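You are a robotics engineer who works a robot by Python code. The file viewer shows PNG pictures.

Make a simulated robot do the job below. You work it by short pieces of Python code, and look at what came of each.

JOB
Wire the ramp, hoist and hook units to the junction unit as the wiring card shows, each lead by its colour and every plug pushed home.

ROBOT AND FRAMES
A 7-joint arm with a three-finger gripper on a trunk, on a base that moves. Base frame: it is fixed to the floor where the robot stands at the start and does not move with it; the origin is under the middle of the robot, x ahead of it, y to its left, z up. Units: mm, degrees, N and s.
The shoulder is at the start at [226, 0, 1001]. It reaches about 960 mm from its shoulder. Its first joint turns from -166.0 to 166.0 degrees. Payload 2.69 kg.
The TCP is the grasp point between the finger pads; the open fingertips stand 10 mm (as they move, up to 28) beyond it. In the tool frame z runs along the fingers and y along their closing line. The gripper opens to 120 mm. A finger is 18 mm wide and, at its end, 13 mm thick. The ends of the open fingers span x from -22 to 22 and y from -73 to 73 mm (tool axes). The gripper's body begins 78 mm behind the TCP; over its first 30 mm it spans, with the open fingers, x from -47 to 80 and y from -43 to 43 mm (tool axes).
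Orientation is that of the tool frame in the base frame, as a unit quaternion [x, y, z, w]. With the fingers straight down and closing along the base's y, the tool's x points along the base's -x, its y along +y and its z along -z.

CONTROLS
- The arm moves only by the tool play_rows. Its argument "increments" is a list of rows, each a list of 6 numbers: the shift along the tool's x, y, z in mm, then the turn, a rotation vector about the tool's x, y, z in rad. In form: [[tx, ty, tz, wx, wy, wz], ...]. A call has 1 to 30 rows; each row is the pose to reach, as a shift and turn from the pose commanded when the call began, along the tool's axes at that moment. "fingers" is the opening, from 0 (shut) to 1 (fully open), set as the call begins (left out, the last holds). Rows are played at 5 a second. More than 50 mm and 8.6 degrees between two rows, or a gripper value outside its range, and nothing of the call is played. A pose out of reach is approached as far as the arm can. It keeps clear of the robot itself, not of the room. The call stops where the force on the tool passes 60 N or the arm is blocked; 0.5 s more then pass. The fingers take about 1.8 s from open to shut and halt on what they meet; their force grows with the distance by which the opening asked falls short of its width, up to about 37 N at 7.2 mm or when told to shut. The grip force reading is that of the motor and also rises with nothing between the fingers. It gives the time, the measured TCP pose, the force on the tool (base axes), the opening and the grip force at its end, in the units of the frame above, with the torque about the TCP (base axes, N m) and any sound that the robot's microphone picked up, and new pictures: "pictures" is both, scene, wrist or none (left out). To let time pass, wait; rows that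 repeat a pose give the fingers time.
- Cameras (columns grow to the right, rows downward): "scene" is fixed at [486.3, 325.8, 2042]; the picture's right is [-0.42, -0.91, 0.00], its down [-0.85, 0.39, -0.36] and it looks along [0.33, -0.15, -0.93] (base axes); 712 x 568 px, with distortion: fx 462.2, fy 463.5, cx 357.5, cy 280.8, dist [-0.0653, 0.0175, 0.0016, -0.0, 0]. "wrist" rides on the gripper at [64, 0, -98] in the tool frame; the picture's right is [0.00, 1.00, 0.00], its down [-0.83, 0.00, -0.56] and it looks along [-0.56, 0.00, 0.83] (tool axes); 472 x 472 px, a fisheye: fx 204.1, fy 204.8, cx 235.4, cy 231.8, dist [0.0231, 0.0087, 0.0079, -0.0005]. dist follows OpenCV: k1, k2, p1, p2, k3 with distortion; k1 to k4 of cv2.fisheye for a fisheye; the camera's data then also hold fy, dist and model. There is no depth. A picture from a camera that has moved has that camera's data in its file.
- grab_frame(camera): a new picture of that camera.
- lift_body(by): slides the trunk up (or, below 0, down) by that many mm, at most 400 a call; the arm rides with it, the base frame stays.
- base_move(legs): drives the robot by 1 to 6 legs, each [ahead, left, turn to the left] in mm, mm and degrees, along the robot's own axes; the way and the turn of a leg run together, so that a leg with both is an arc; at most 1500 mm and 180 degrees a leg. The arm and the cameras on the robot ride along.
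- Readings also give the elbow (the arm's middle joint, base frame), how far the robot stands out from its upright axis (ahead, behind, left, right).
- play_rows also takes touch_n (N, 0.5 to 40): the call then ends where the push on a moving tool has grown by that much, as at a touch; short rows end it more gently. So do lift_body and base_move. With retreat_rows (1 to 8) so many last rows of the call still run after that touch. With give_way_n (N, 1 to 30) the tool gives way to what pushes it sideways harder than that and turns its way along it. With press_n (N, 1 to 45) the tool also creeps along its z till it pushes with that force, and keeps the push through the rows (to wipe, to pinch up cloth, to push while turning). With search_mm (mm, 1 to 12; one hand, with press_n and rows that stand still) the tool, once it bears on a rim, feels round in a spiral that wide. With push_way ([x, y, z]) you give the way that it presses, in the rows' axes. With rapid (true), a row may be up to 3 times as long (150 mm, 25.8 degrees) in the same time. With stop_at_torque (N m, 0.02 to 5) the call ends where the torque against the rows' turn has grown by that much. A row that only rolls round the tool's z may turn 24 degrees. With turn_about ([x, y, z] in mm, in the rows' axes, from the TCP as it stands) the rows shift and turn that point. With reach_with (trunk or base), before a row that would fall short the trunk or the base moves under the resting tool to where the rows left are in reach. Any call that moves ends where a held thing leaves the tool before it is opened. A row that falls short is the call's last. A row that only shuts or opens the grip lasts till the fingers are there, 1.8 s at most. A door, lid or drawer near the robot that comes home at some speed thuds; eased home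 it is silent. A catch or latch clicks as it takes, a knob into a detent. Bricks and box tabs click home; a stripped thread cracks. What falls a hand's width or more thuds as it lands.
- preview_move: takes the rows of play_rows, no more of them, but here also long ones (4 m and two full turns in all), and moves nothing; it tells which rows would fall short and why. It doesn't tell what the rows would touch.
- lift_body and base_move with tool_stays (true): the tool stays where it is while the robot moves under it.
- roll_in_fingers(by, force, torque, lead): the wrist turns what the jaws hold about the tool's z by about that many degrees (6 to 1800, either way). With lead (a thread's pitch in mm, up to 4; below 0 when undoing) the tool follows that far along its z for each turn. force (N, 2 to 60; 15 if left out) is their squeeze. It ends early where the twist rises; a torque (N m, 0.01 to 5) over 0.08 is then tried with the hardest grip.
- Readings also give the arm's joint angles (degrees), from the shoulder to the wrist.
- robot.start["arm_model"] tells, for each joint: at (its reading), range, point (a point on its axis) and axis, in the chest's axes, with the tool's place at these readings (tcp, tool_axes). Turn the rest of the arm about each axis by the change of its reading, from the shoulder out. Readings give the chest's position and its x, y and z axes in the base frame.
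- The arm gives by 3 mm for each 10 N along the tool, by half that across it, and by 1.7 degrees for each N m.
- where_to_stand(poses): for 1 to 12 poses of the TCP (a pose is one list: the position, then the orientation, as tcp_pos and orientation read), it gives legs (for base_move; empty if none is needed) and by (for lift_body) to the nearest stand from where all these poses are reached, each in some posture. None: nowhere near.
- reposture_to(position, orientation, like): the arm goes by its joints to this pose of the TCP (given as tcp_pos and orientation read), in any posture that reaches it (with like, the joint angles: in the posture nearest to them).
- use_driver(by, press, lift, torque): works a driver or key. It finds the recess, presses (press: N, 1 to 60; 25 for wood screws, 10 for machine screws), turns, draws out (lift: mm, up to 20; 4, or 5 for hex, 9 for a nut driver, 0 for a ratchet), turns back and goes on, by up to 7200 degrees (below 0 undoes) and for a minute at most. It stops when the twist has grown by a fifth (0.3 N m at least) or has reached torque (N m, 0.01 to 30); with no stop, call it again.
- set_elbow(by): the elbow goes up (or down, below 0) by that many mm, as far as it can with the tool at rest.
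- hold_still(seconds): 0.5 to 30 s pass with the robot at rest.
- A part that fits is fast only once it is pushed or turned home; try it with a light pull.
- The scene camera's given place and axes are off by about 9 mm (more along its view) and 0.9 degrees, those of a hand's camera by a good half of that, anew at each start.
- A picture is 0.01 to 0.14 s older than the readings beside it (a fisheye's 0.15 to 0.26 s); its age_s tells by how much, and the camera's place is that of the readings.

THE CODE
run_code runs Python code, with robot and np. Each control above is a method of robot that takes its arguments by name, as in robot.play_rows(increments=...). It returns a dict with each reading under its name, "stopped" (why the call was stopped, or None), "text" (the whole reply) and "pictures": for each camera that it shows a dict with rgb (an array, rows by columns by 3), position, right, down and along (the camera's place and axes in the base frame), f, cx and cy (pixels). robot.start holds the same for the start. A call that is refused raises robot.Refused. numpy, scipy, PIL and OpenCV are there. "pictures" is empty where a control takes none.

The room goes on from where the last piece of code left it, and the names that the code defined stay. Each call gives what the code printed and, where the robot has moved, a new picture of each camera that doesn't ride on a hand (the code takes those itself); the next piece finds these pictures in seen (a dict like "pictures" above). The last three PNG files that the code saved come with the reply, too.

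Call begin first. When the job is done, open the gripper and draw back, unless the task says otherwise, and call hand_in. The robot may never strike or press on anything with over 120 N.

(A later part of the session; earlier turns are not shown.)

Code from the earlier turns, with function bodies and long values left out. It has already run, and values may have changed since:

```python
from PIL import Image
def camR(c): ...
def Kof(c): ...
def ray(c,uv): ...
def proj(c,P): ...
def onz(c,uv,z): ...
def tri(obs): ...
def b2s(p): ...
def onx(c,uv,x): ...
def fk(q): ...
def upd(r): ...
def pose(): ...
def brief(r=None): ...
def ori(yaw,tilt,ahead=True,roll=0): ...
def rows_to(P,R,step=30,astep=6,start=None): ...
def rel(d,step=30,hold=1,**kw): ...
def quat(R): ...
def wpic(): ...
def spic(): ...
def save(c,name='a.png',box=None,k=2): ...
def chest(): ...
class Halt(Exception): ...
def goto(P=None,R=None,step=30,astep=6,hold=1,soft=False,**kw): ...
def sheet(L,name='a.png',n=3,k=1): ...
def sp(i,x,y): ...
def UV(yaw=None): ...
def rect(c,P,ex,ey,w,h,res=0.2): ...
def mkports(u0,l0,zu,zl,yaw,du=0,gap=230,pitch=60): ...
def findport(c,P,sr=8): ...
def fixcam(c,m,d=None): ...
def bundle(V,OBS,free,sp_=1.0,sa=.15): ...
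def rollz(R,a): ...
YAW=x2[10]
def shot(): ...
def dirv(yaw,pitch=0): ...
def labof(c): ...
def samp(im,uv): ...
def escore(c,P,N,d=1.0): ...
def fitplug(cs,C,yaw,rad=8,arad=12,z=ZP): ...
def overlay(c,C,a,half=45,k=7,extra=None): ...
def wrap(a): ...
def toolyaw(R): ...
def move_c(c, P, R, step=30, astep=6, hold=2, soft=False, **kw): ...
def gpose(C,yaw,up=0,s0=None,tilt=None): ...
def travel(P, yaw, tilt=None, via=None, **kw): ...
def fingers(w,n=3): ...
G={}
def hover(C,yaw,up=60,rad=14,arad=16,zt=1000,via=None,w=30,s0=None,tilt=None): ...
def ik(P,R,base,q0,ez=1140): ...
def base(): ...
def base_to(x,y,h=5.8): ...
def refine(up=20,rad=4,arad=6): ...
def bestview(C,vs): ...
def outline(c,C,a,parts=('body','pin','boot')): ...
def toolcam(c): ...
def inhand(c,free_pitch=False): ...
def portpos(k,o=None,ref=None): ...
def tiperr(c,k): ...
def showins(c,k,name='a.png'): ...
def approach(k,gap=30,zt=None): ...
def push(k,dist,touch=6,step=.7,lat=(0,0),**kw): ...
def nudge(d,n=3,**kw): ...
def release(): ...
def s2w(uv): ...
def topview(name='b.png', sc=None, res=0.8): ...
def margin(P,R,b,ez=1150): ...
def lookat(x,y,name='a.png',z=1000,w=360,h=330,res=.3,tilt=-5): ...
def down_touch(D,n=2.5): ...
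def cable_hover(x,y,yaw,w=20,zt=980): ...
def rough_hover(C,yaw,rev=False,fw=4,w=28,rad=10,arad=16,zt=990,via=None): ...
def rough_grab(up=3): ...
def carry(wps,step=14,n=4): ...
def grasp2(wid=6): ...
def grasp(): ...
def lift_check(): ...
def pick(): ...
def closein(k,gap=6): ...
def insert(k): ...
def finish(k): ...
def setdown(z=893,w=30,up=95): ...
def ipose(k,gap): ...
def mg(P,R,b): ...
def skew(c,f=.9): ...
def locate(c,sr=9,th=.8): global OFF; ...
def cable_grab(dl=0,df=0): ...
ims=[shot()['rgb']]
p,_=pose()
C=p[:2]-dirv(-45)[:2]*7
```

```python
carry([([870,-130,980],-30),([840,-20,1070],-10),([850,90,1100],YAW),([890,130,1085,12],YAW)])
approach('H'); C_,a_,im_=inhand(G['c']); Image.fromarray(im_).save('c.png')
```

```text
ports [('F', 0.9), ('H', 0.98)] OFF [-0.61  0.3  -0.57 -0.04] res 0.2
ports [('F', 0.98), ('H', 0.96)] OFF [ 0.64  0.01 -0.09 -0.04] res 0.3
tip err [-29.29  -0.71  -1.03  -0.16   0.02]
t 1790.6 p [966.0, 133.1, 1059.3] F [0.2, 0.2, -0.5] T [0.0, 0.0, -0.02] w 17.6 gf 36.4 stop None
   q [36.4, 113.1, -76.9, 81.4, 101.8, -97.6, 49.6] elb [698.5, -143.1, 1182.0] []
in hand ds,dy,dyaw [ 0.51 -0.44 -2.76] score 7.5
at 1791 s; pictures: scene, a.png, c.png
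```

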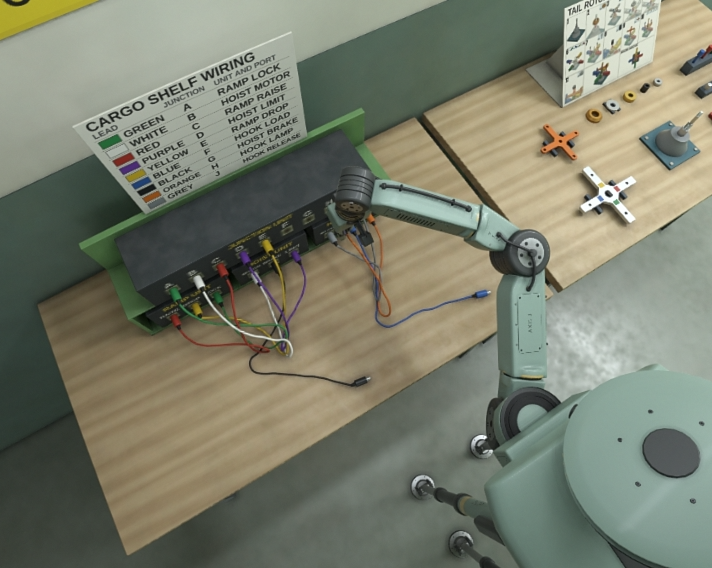

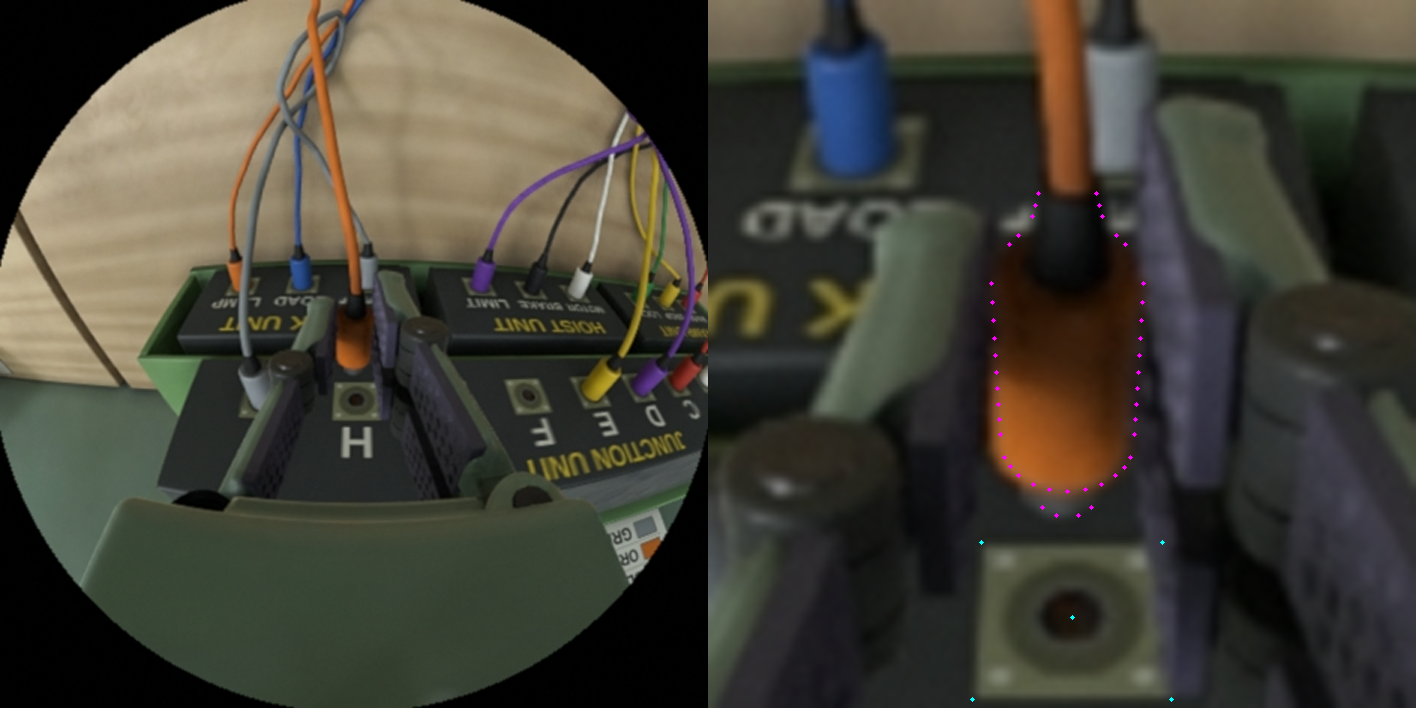

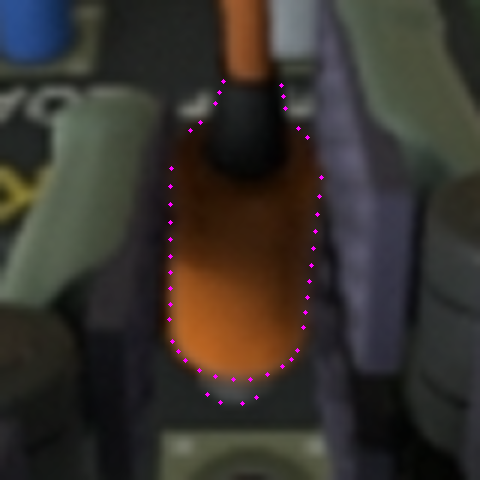

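```python
skew(G['c'],.8); insert('H'); brief()
```

```text
in hand ds,dy,dyaw [ 0.51 -0.44 -2.76] score 7.5
ports [('F', 0.97)] OFF [ 0.7   0.19  0.55 -0.08] res 0.2
tip err [-4.82 -0.31 -0.75 -0.05 -0.19]
push F(u,l,z) [-2.06 -1.5  -0.6 ] | []
seated [11.69 -0.02  1.12  0.46 -1.12] snap True T [-0.07, 0.42, -0.07]
depth:force 3.0:-2,-0,-1 z60| 4.3:-5,-1,-1 z61| 4.4:-5,-2,-2 z61| 4.8:-6,-2,-1 z61| 6.2:-7,-2,-2 z60| 6.0:-9,-1,-1 z60| 7.4:-11,-1,-2 z61| 7.6:-11,1,-3 z61| 9.3:-10,1,-1 z60| 10.4:-9,-1,-0 z59*| 12.7:-11,-2,-2 z61| 12.7:-13,-3,-0 z61| 12.7:-18,-1,-1 z61| 12.8:-22,-1,-1 z61| 12.8:-4,2,1 z61| 11.1:-2,2,0 z59| 11.0:1,2,1 z59| 11.0:1,3,2 z59| 11.1:5,3,-0 z59| 11.1:3,2,0 z59|
t 1812.0 p [1005.0, 136.7, 1058.7] F [0.2, 0.5, -0.5] T [-0.03, 0.02, 0.0] w 29.1 gf 0.1 stop None
   q [31.6, 112.9, -79.8, 71.1, 100.8, -96.5, 40.7] elb [710.4, -117.3, 1180.2] []
ports [('F', 0.96)] OFF [ 0.45 -0.97 -0.29 -0.07] res 0.3
t 1815.3 p [965.5, 129.8, 1107.3] F [0.1, -1.3, -0.4] T [-0.02, -0.01, 0.0] w 29.1 gf 0.1 stop None
   q [34.8, 117.2, -75.5, 74.6, 105.2, -100.9, 43.6] elb [693.3, -125.0, 1205.9] []
at 1815 s; pictures: scene, a.png
```

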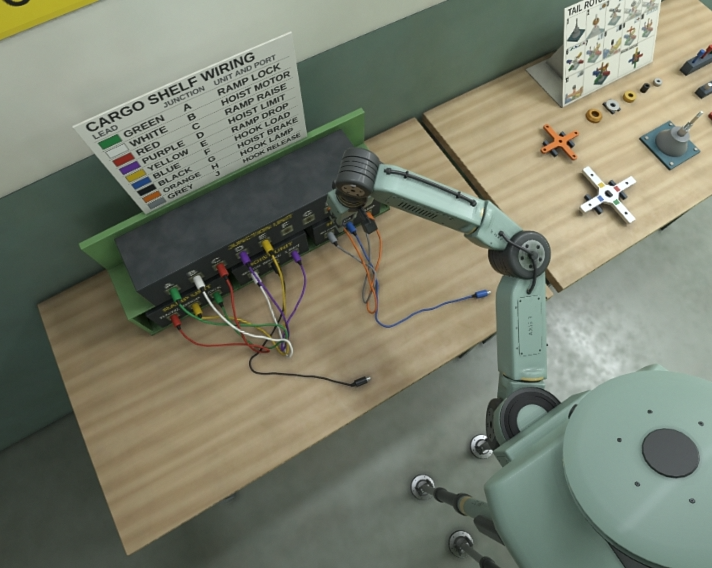

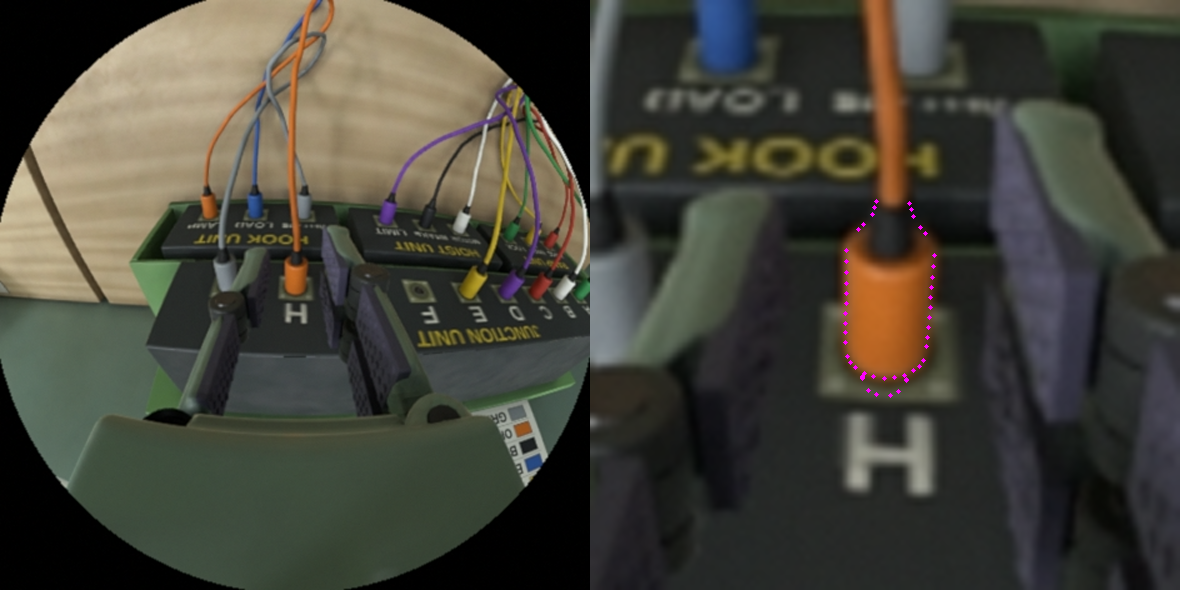

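```python
print(base(), mg(*gpose([716,-157],-100),base()), mg(*gpose([642,240],-90),base()))
travel([880,60,1130],YAW); travel([760,-120,1080],-50)
hover([716,-157],-100,zt=1000,w=28)
```

```text
[175.4 -36.9   6.6] (14, array([ 90., 108., -81., 133., 103., -94., 150.])) (13, array([  18.,  108.,  -85.,  122.,  112.,  -95., -159.]))
plug [ 718.76 -153.06  870.  ] -101.2 9.4
t 1822.9 p [718.0, -140.8, 953.4] F [0.1, -0.3, -0.4] T [-0.02, 0.03, -0.02] w 28.1 gf 0.0 stop None
   q [90.5, 108.0, -71.3, 129.4, 109.3, -102.5, 147.9] elb [468.3, -343.9, 1154.0] []
at 1823 s; pictures: scene, a.png
```

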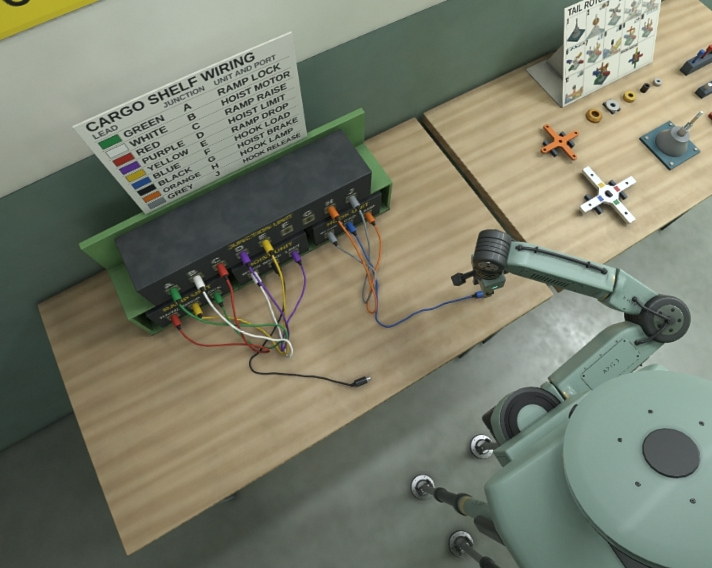

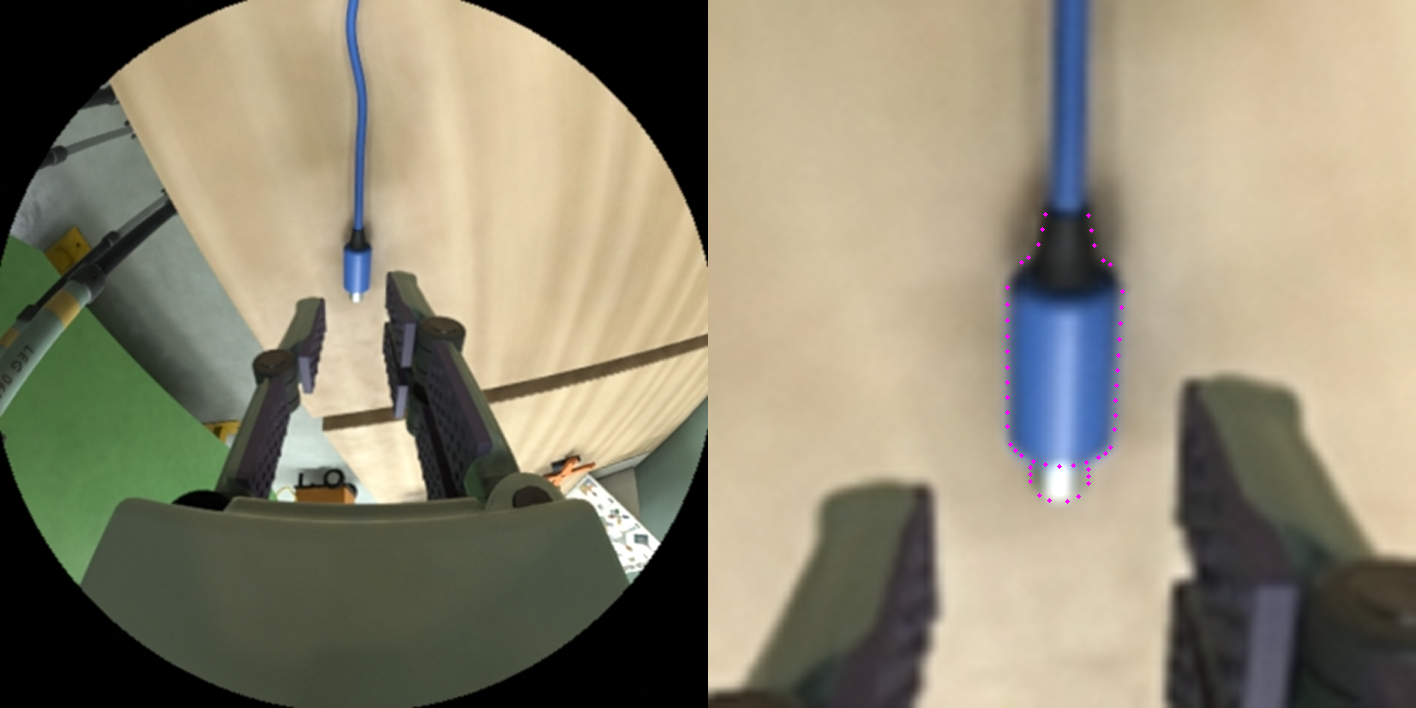

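```python
pick(); topview()
```

```text
plug [ 718.68 -152.64  870.  ] -100.5 8.0
t 1824.3 p [723.1, -136.3, 911.3] F [-0.2, 0.2, -0.2] T [0.0, 0.0, 0.02] w 28.1 gf 0.0 stop None
   q [89.2, 105.6, -77.0, 131.6, 104.6, -99.6, 151.3] elb [477.0, -345.4, 1135.9] []
2nd touch z 891.7 True [-0.2, -0.2, 0.2]
t 1831.2 p [722.4, -137.5, 891.5] F [-0.5, 0.7, -0.2] T [-0.01, 0.01, -0.02] w 17.9 gf 37.2 stop None
   q [88.7, 104.3, -79.8, 132.8, 101.7, -98.6, 151.9] elb [482.9, -346.4, 1126.7] []
z at grasp 891.7 Ct [-11.1    0.    25.03] at [-0.98  0.    0.21]
in hand ds,dy,dyaw [ 0.27  0.33 -0.73] score 8.3
in hand ds,dy,dyaw [ 0.45 -0.01  0.15] score 8.2
at 1833 s; pictures: scene, a.png, c.png, b.png
```

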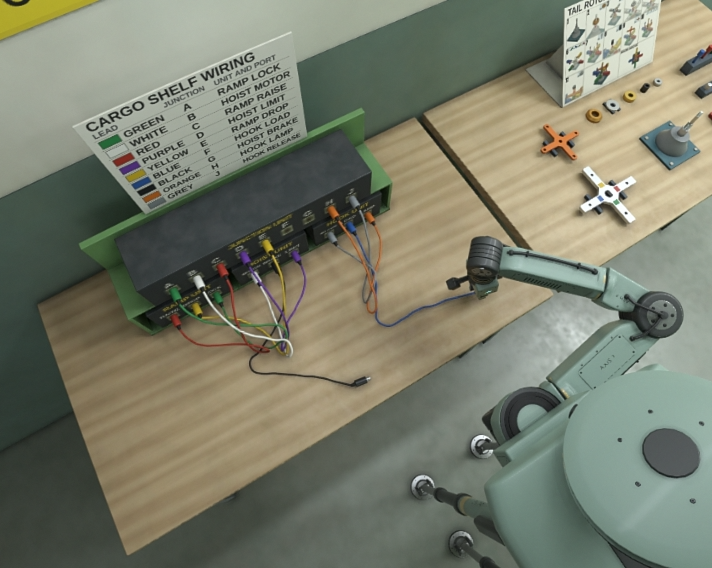

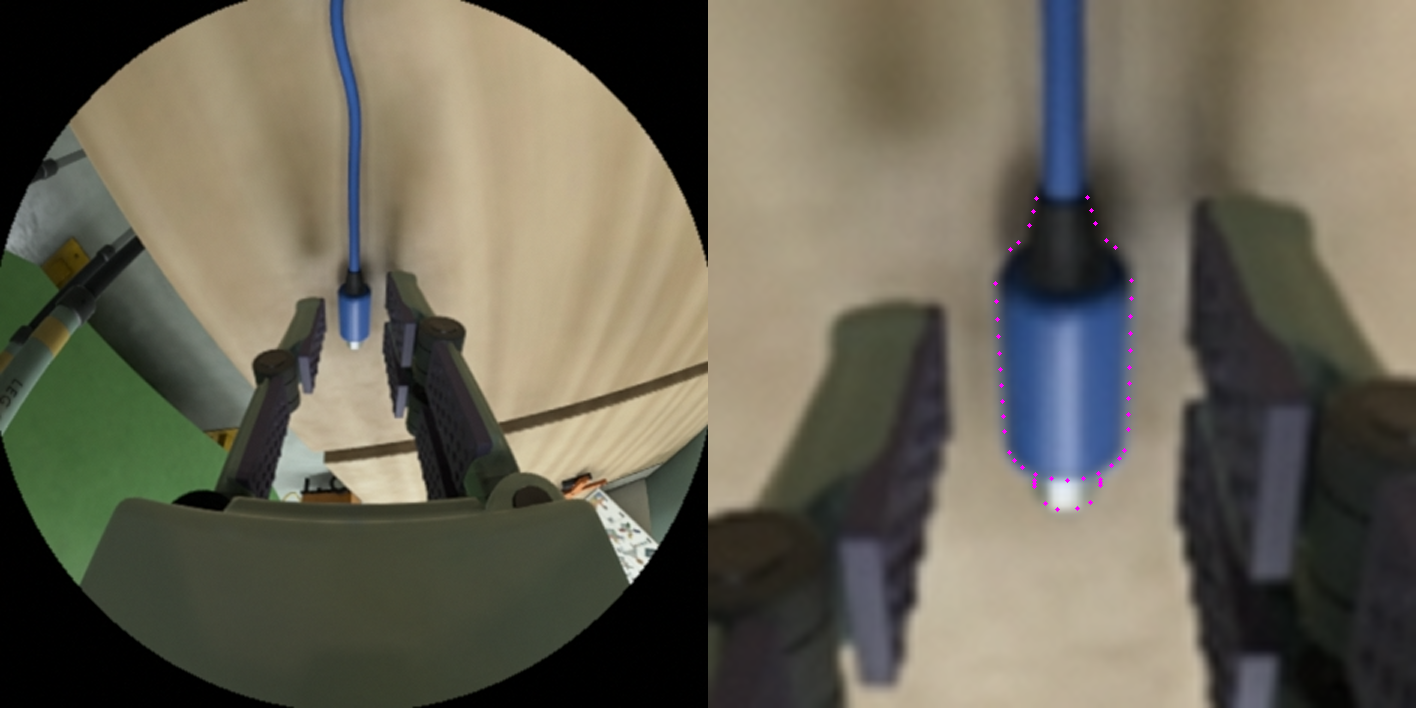

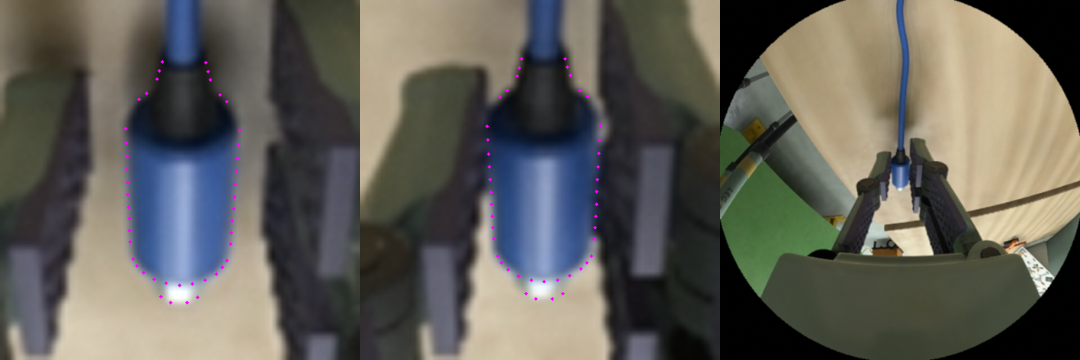

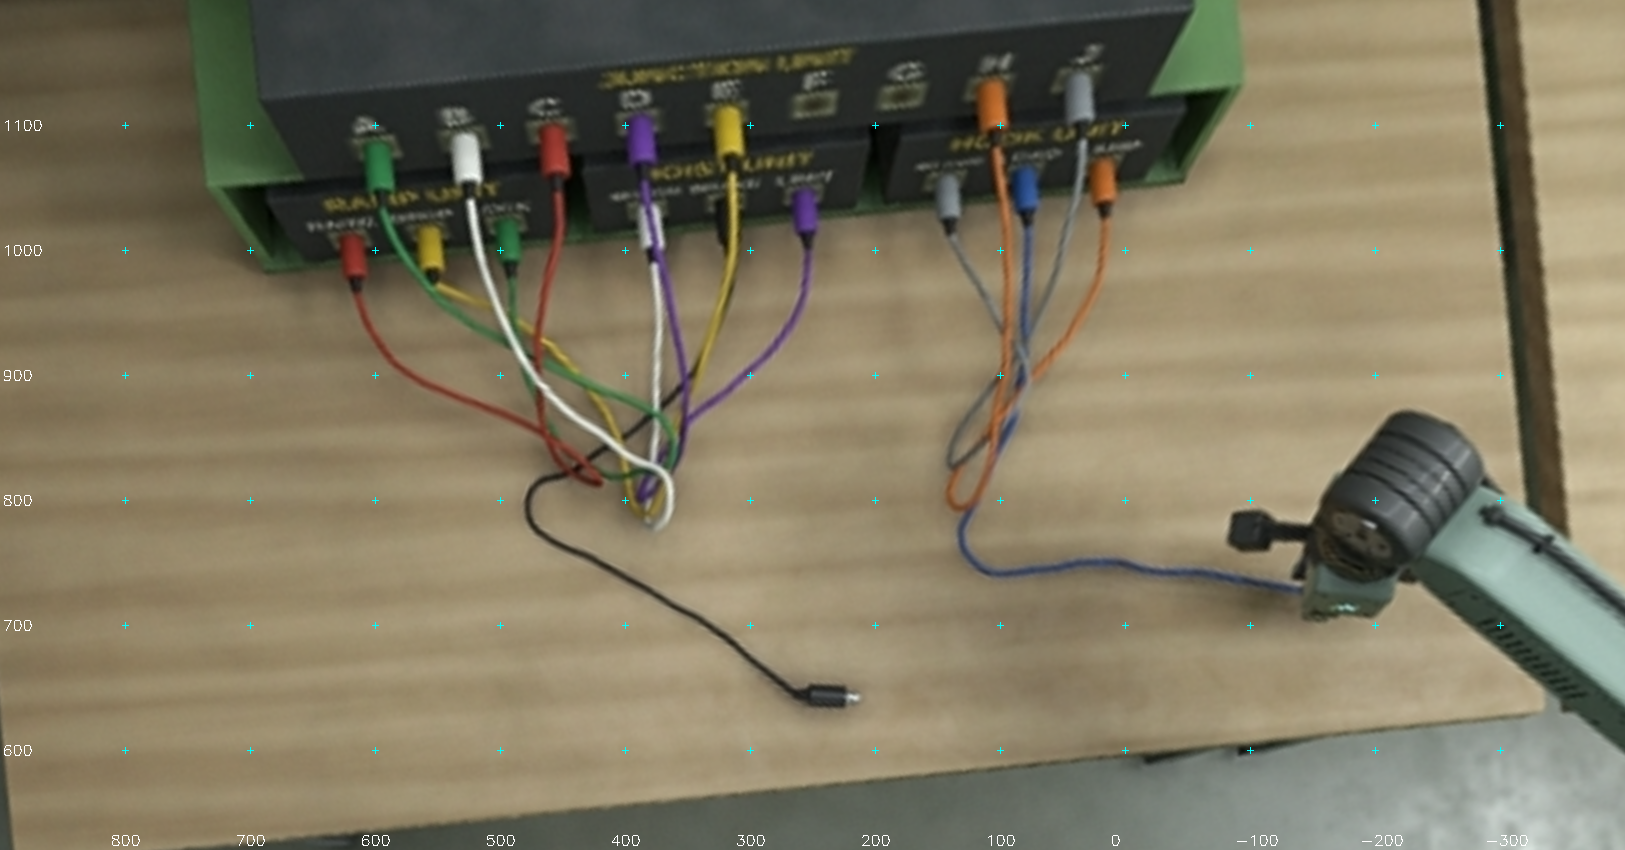

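```python
carry([([730,-70,1010],-85),([720,80,1075],-40),([740,210,1085],0),([800,245,1085],YAW),([890,248,1085,12],YAW)])
approach('F'); C_,a_,im_=inhand(G['c']); Image.fromarray(im_).save('c.png')
```

```text
ports [('F', 0.98)] OFF [-0.06 -0.85 -0.17 -0.05] res 0.2
ports [('F', 0.95)] OFF [ 0.07 -1.56 -0.04 -0.05] res 0.3
tip err [-28.69  -0.64  -2.28  -0.09  -0.02]
t 1862.3 p [952.5, 251.8, 1058.6] F [-0.1, -0.8, 0.6] T [-0.02, -0.03, -0.01] w 17.9 gf 36.6 stop None
   q [19.1, 110.3, -75.9, 73.3, 95.4, -102.0, 57.3] elb [736.0, -46.7, 1161.6] []
in hand ds,dy,dyaw [ 0.26 -0.42 -1.78] score 6.1
at 1862 s; pictures: scene, a.png, c.png
```

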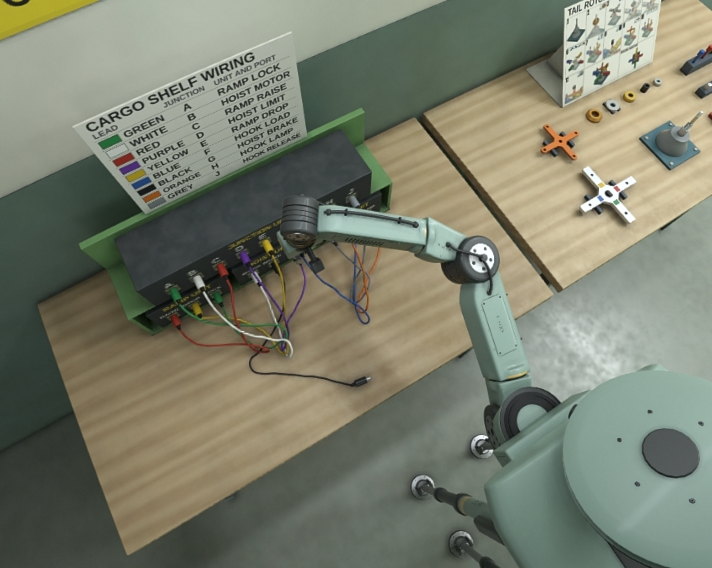

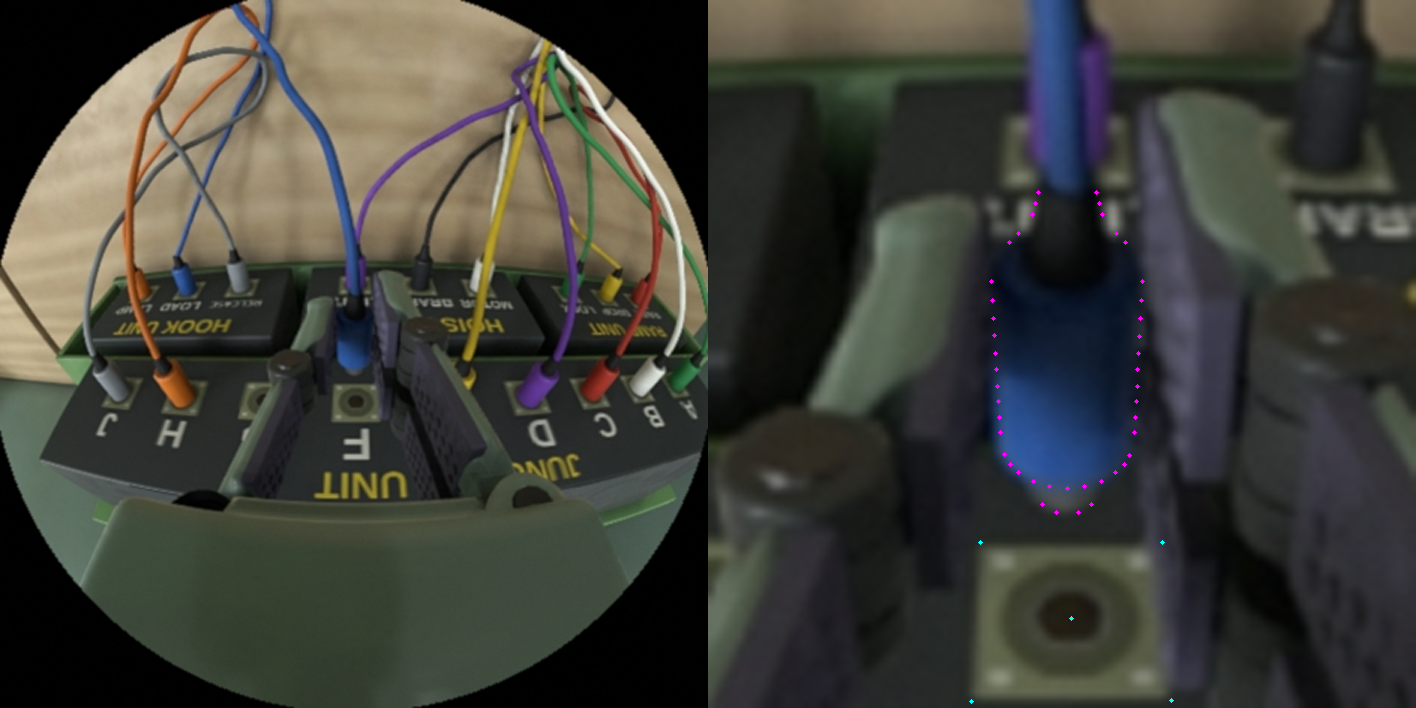

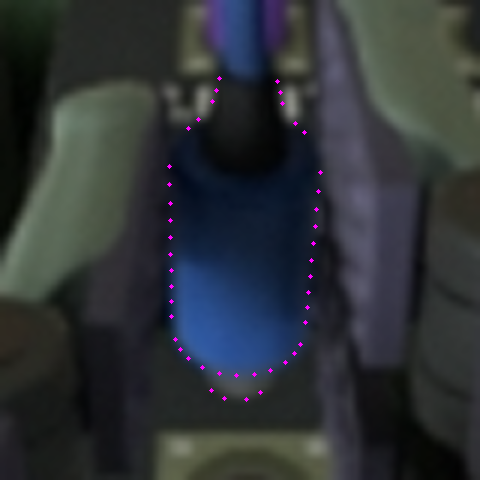

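```python
skew(G['c'],.6)
move_c(G['c'],*ipose('F',24),step=5,touch_n=4); c=shot(); ok=locate(c,3); G['c']=c; print(tiperr(c,'F'))
insert('F'); brief()
```

```text
in hand ds,dy,dyaw [ 0.26 -0.42 -1.78] score 6.1
ports [('F', 0.94)] OFF [-0.37  0.19 -0.41 -0.05] res 0.1
[-25.09   0.46   0.96   0.29  -0.08]
no ports seen
tip err [-3.39  0.46 -0.01  0.3   0.02]
push F(u,l,z) [-3.13 -1.19 -0.6 ] | []
seated [11.82 -0.74  0.51  0.03 -1.24] snap True T [-0.1, 0.51, -0.07]
depth:force 3.0:-3,-1,-0 z61| 6.3:-6,-2,1 z60| 6.5:-6,-1,1 z60| 7.0:-7,-3,-0 z59| 8.8:-10,-2,1 z60| 8.2:-11,-2,-1 z60| 8.2:-13,-3,-1 z60| 10.6:-9,-1,0 z60*| 10.6:-9,-2,1 z60| 12.9:-12,-1,-1 z61| 12.9:-13,-2,0 z61| 12.9:-18,-1,-1 z61| 13.0:-22,-2,-1 z61| 13.0:-3,2,0 z60| 13.0:0,2,1 z60| 12.9:-1,3,0 z60| 12.9:2,2,0 z60| 12.9:0,2,-0 z60|
t 1883.3 p [992.7, 254.7, 1059.8] F [0.3, -0.6, -0.4] T [0.04, -0.03, 0.04] w 29.0 gf 0.1 stop None
   q [13.7, 110.1, -78.2, 61.1, 92.9, -102.0, 48.6] elb [738.3, -17.0, 1163.2] []
no ports seen
t 1886.5 p [955.2, 251.6, 1110.1] F [-0.2, 0.2, 0.4] T [-0.01, 0.0, 0.01] w 29.0 gf 0.0 stop None
   q [15.9, 114.4, -74.6, 65.4, 96.6, -106.2, 52.3] elb [723.1, -28.5, 1189.8] []
at 1886 s; pictures: scene, a.png
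```

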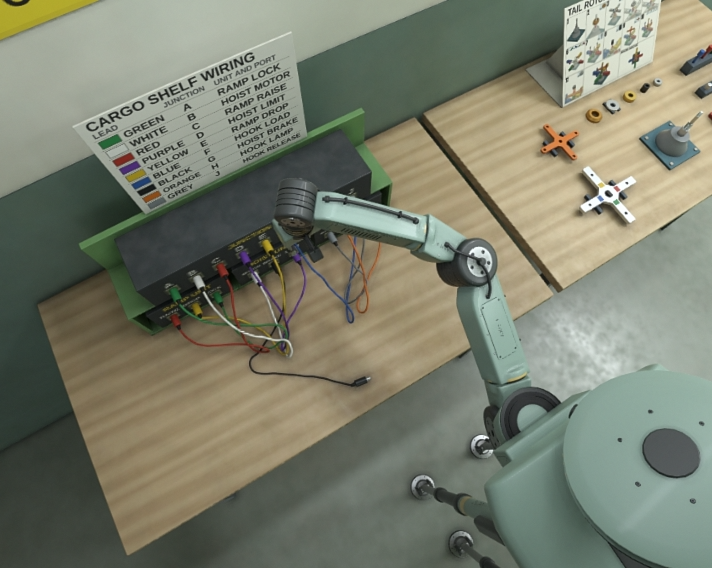

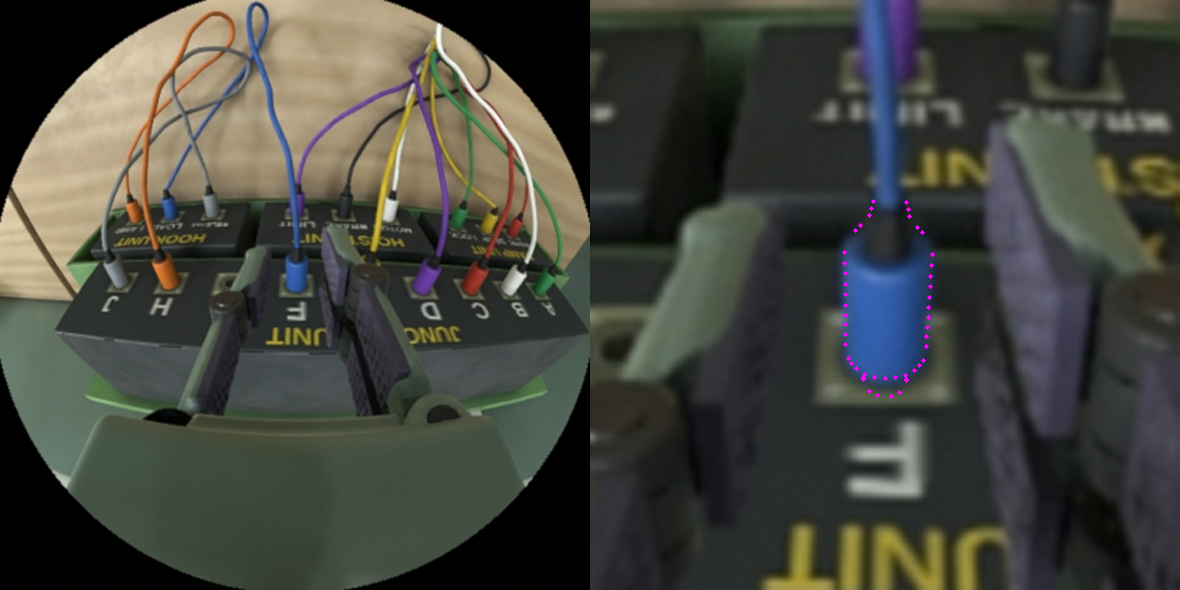

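```python
for b in ([175,-37,6.6],[100,0,6.6],[60,100,6.6],[100,150,6.6],[60,200,6.6],[100,250,6.6],[150,200,6.6]):
    print(b, mg(*gpose([642,240],-90),b), mg([650,100,930],ori(-80,12,False),b), mg([1000,195,1060],ori(YAW,12,False),b))
```

```text
[175, -37, 6.6] (13, array([  18.,  108.,  -85.,  122.,  112.,  -95., -159.])) (-8, array([  49.,  107.,  -71.,  139.,  115., -101.,  180.])) (11, array([  21.,  107.,  -73.,   66.,   90., -104.,   47.]))
[100, 0, 6.6] (-1, array([  27.,  108.,  -87.,  118.,  109.,  -96., -173.])) (8, array([  56.,  107.,  -75.,  131.,  109., -101.,  164.])) (6, array([  13.,  107.,  -75.,   41.,   84., -103.,   29.]))
[60, 100, 6.6] (-3, array([ 44., 108., -86., 122., 107., -96., 175.])) (16, array([ 71., 107., -77., 127., 105., -99., 144.])) (-13, array([  12.,  106.,  -64.,   22.,   70., -103.,   10.]))
[100, 150, 6.6] (-3, array([ 54., 108., -82., 132., 108., -96., 175.])) (13, array([ 83., 107., -73., 134., 106., -99., 139.])) (14, array([  32.,  107.,  -75.,   51.,   90., -101.,   21.]))
[60, 200, 6.6] (9, array([ 61., 108., -83., 128., 105., -96., 163.])) (18, array([ 86., 108., -77., 126., 102., -97., 128.])) (-10, array([  22.,  107.,  -68.,   25.,   76., -102.,    4.]))
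[100, 250, 6.6] (11, array([ 73., 108., -80., 136., 105., -95., 160.])) (17, array([ 98., 107., -75., 130., 102., -96., 121.])) (13, array([  40.,  107.,  -75.,   48.,   91., -101.,   12.]))
[150, 200, 6.6] (-2, array([ 66., 107., -77., 143., 110., -96., 174.])) (6, array([ 99., 107., -70., 141., 107., -97., 131.])) (14, array([  46.,  107.,  -73.,   68.,   95., -101.,   26.]))
at 1886 s; pictures: none, as the robot has not moved
```

```python
travel([850,200,1140],YAW); travel([760,60,1120],-20)
base_to(105,280); brief()
hover([642,240],-90,zt=1000,w=28)
```

```text
base [108.7 279.7   5.2] None
t 1893.0 p [691.9, 364.6, 1121.5] F [0.0, -0.4, -0.7] T [0.0, 0.01, -0.03] w 29.0 gf 0.1 stop None
   q [57.4, 114.2, -51.4, 113.4, 117.7, -112.6, 94.4] elb [550.2, 67.8, 1199.6] []
plug [644.35 240.39 870.  ] -94.0 6.4
t 1897.3 p [642.8, 257.7, 951.8] F [0.2, -0.3, -0.9] T [0.0, -0.01, 0.0] w 29.0 gf 0.1 stop None
   q [79.1, 111.0, -70.1, 134.3, 113.6, -99.4, 153.6] elb [457.5, -4.0, 1173.7] []
at 1897 s; pictures: scene, a.png
```

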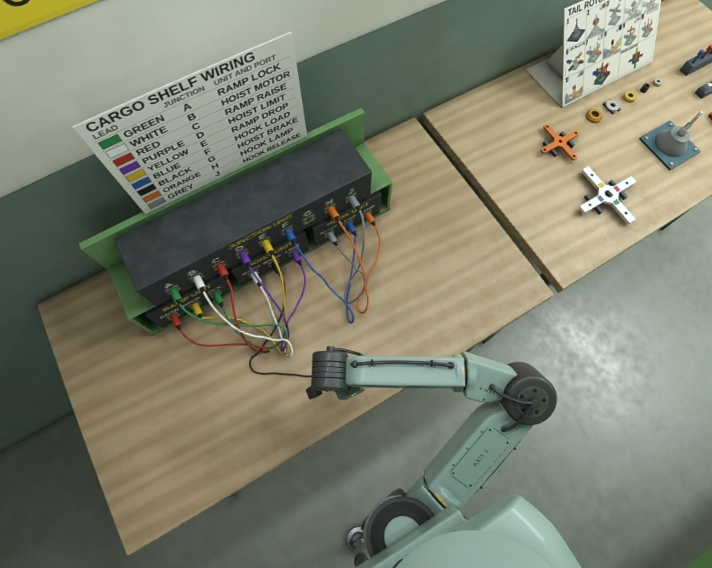

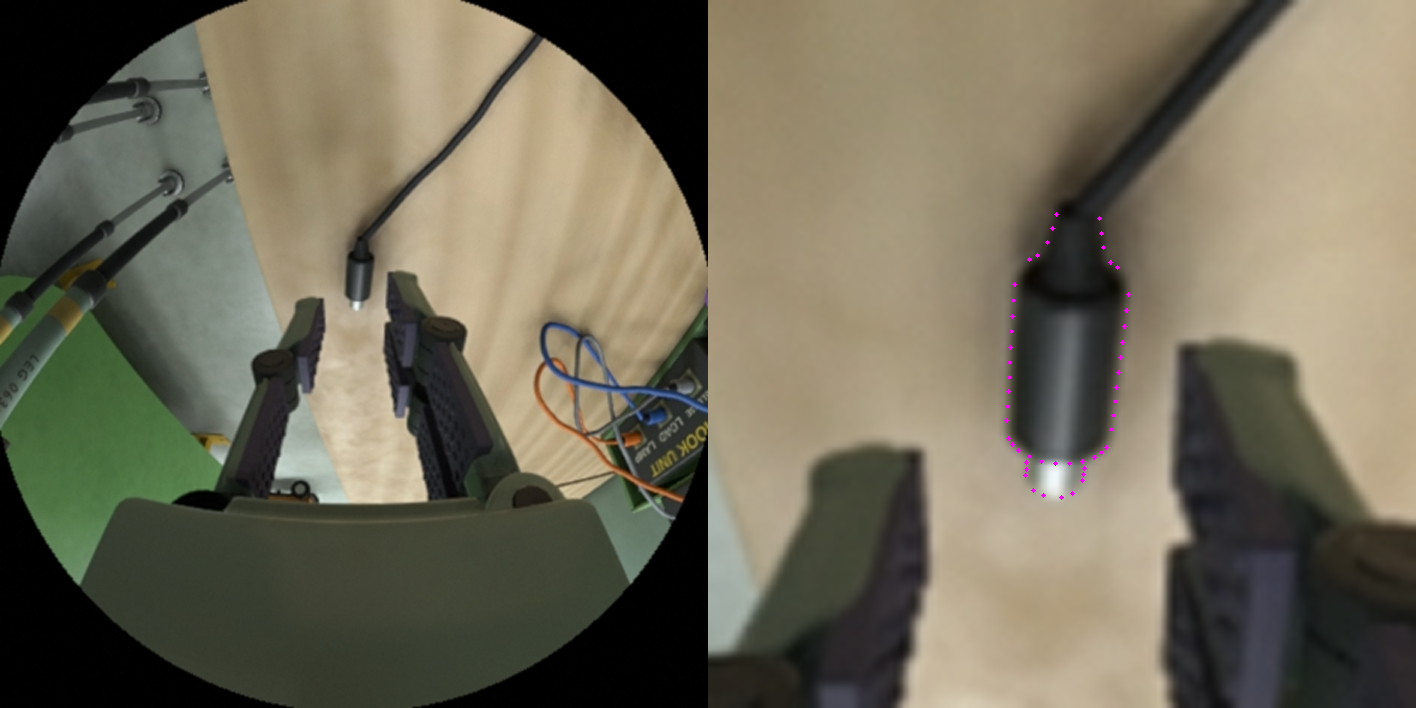

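```python
pick()
```

```text
plug [644.67 239.68 870.  ] -93.6 6.0
t 1898.8 p [645.9, 255.1, 914.6] F [-1.2, -0.9, -1.3] T [0.0, 0.01, 0.05] w 29.0 gf 0.0 stop None
   q [78.2, 109.5, -76.3, 136.2, 108.7, -96.3, 158.4] elb [465.1, -7.2, 1161.8] []
2nd touch z 892.2 True [0.1, -0.2, 0.5]
t 1904.9 p [645.6, 257.5, 892.9] F [-0.4, 0.2, 0.4] T [0.02, 0.03, 0.02] w 18.0 gf 37.0 stop None
   q [77.3, 108.1, -79.8, 137.3, 105.5, -94.7, 159.6] elb [468.4, -5.3, 1150.5] []
z at grasp 892.3 Ct [-11.16   0.    25.12] at [-0.98  0.    0.21]
in hand ds,dy,dyaw [ 1.89  0.27 -0.02] score 6.2
in hand ds,dy,dyaw [0.83 0.2  1.51] score 6.1
at 1907 s; pictures: scene, a.png, c.png
```

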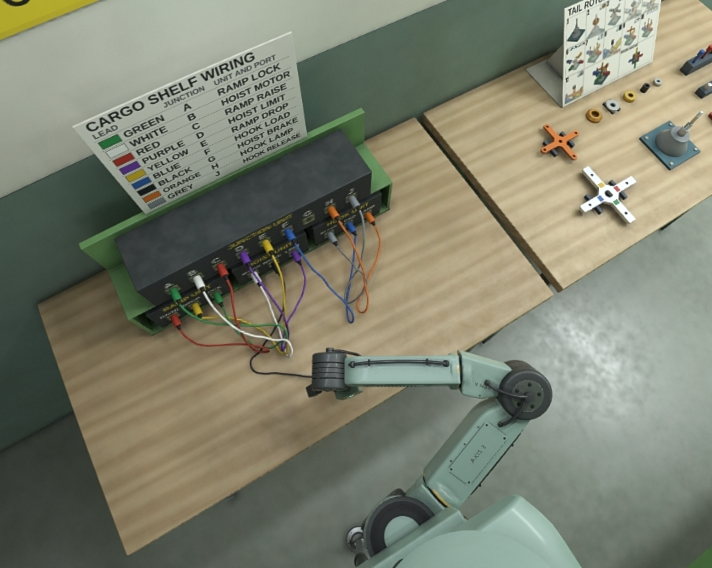

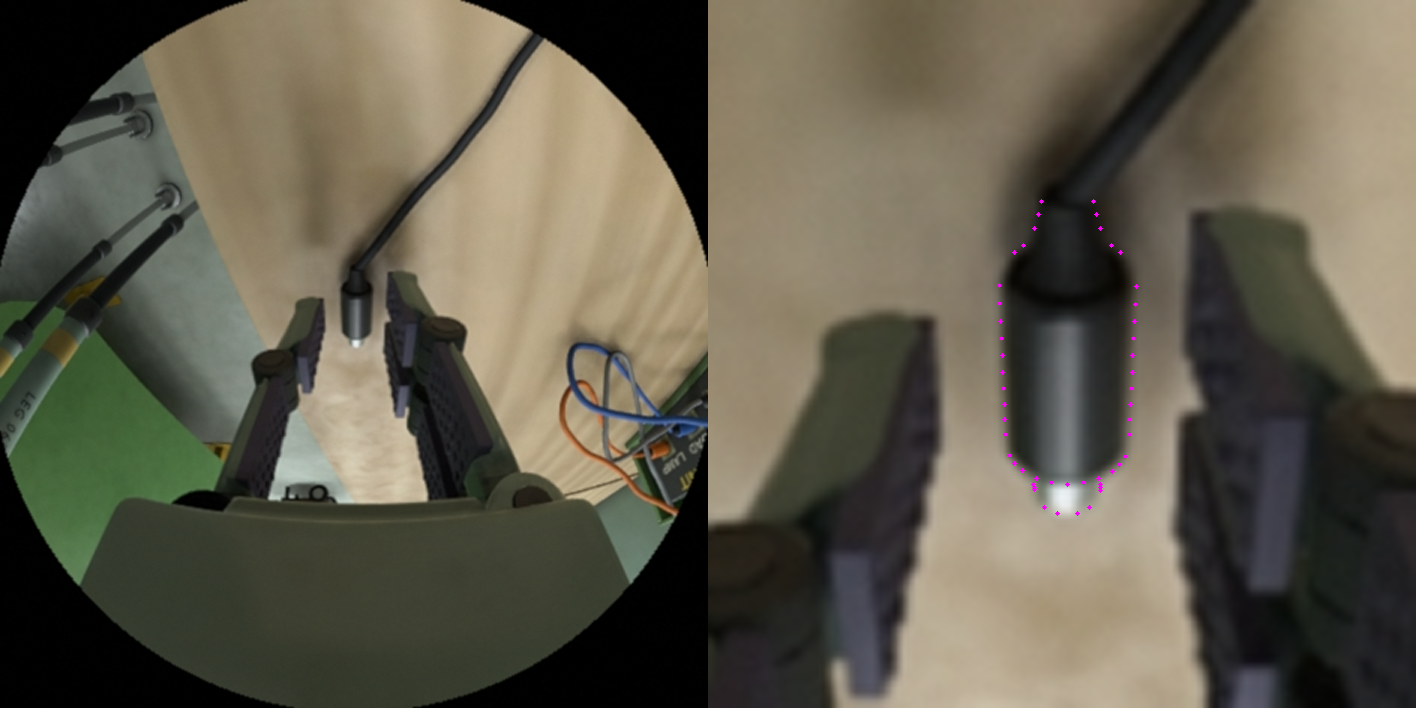

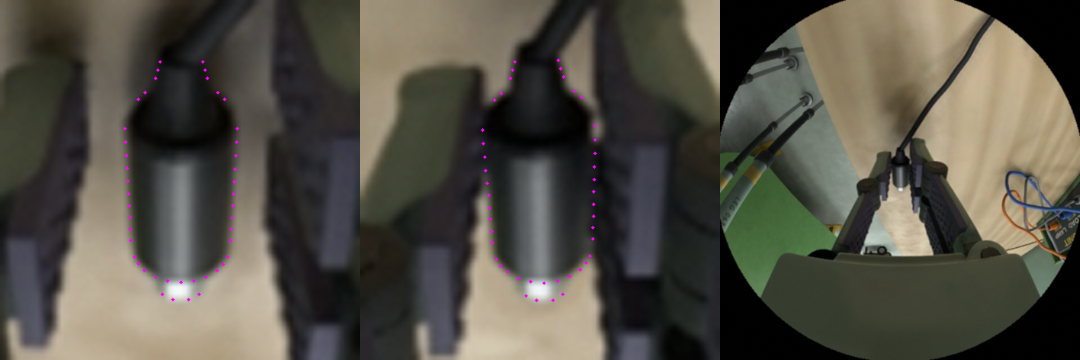

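```python
carry([([650,120,920],-95)],n=3); brief(); topview('a.png')
carry([([670,0,920],-105)],n=3); brief(); topview('b.png')
```

```text
t 1913.0 p [649.7, 117.1, 920.1] F [0.2, 0.0, 0.4] T [-0.01, -0.03, 0.03] w 18.0 gf 36.7 stop None
   q [96.3, 103.5, -75.5, 129.9, 101.1, -100.7, 134.8] elb [361.1, -45.4, 1123.8] []
t 1918.2 p [669.2, 2.6, 921.1] F [0.9, 0.3, -1.4] T [0.01, -0.02, 0.01] w 18.0 gf 36.6 stop None
   q [100.6, 102.3, -79.7, 114.7, 95.7, -101.1, 125.0] elb [334.6, -46.1, 1118.2] []
at 1918 s; pictures: scene, a.png, b.png
```

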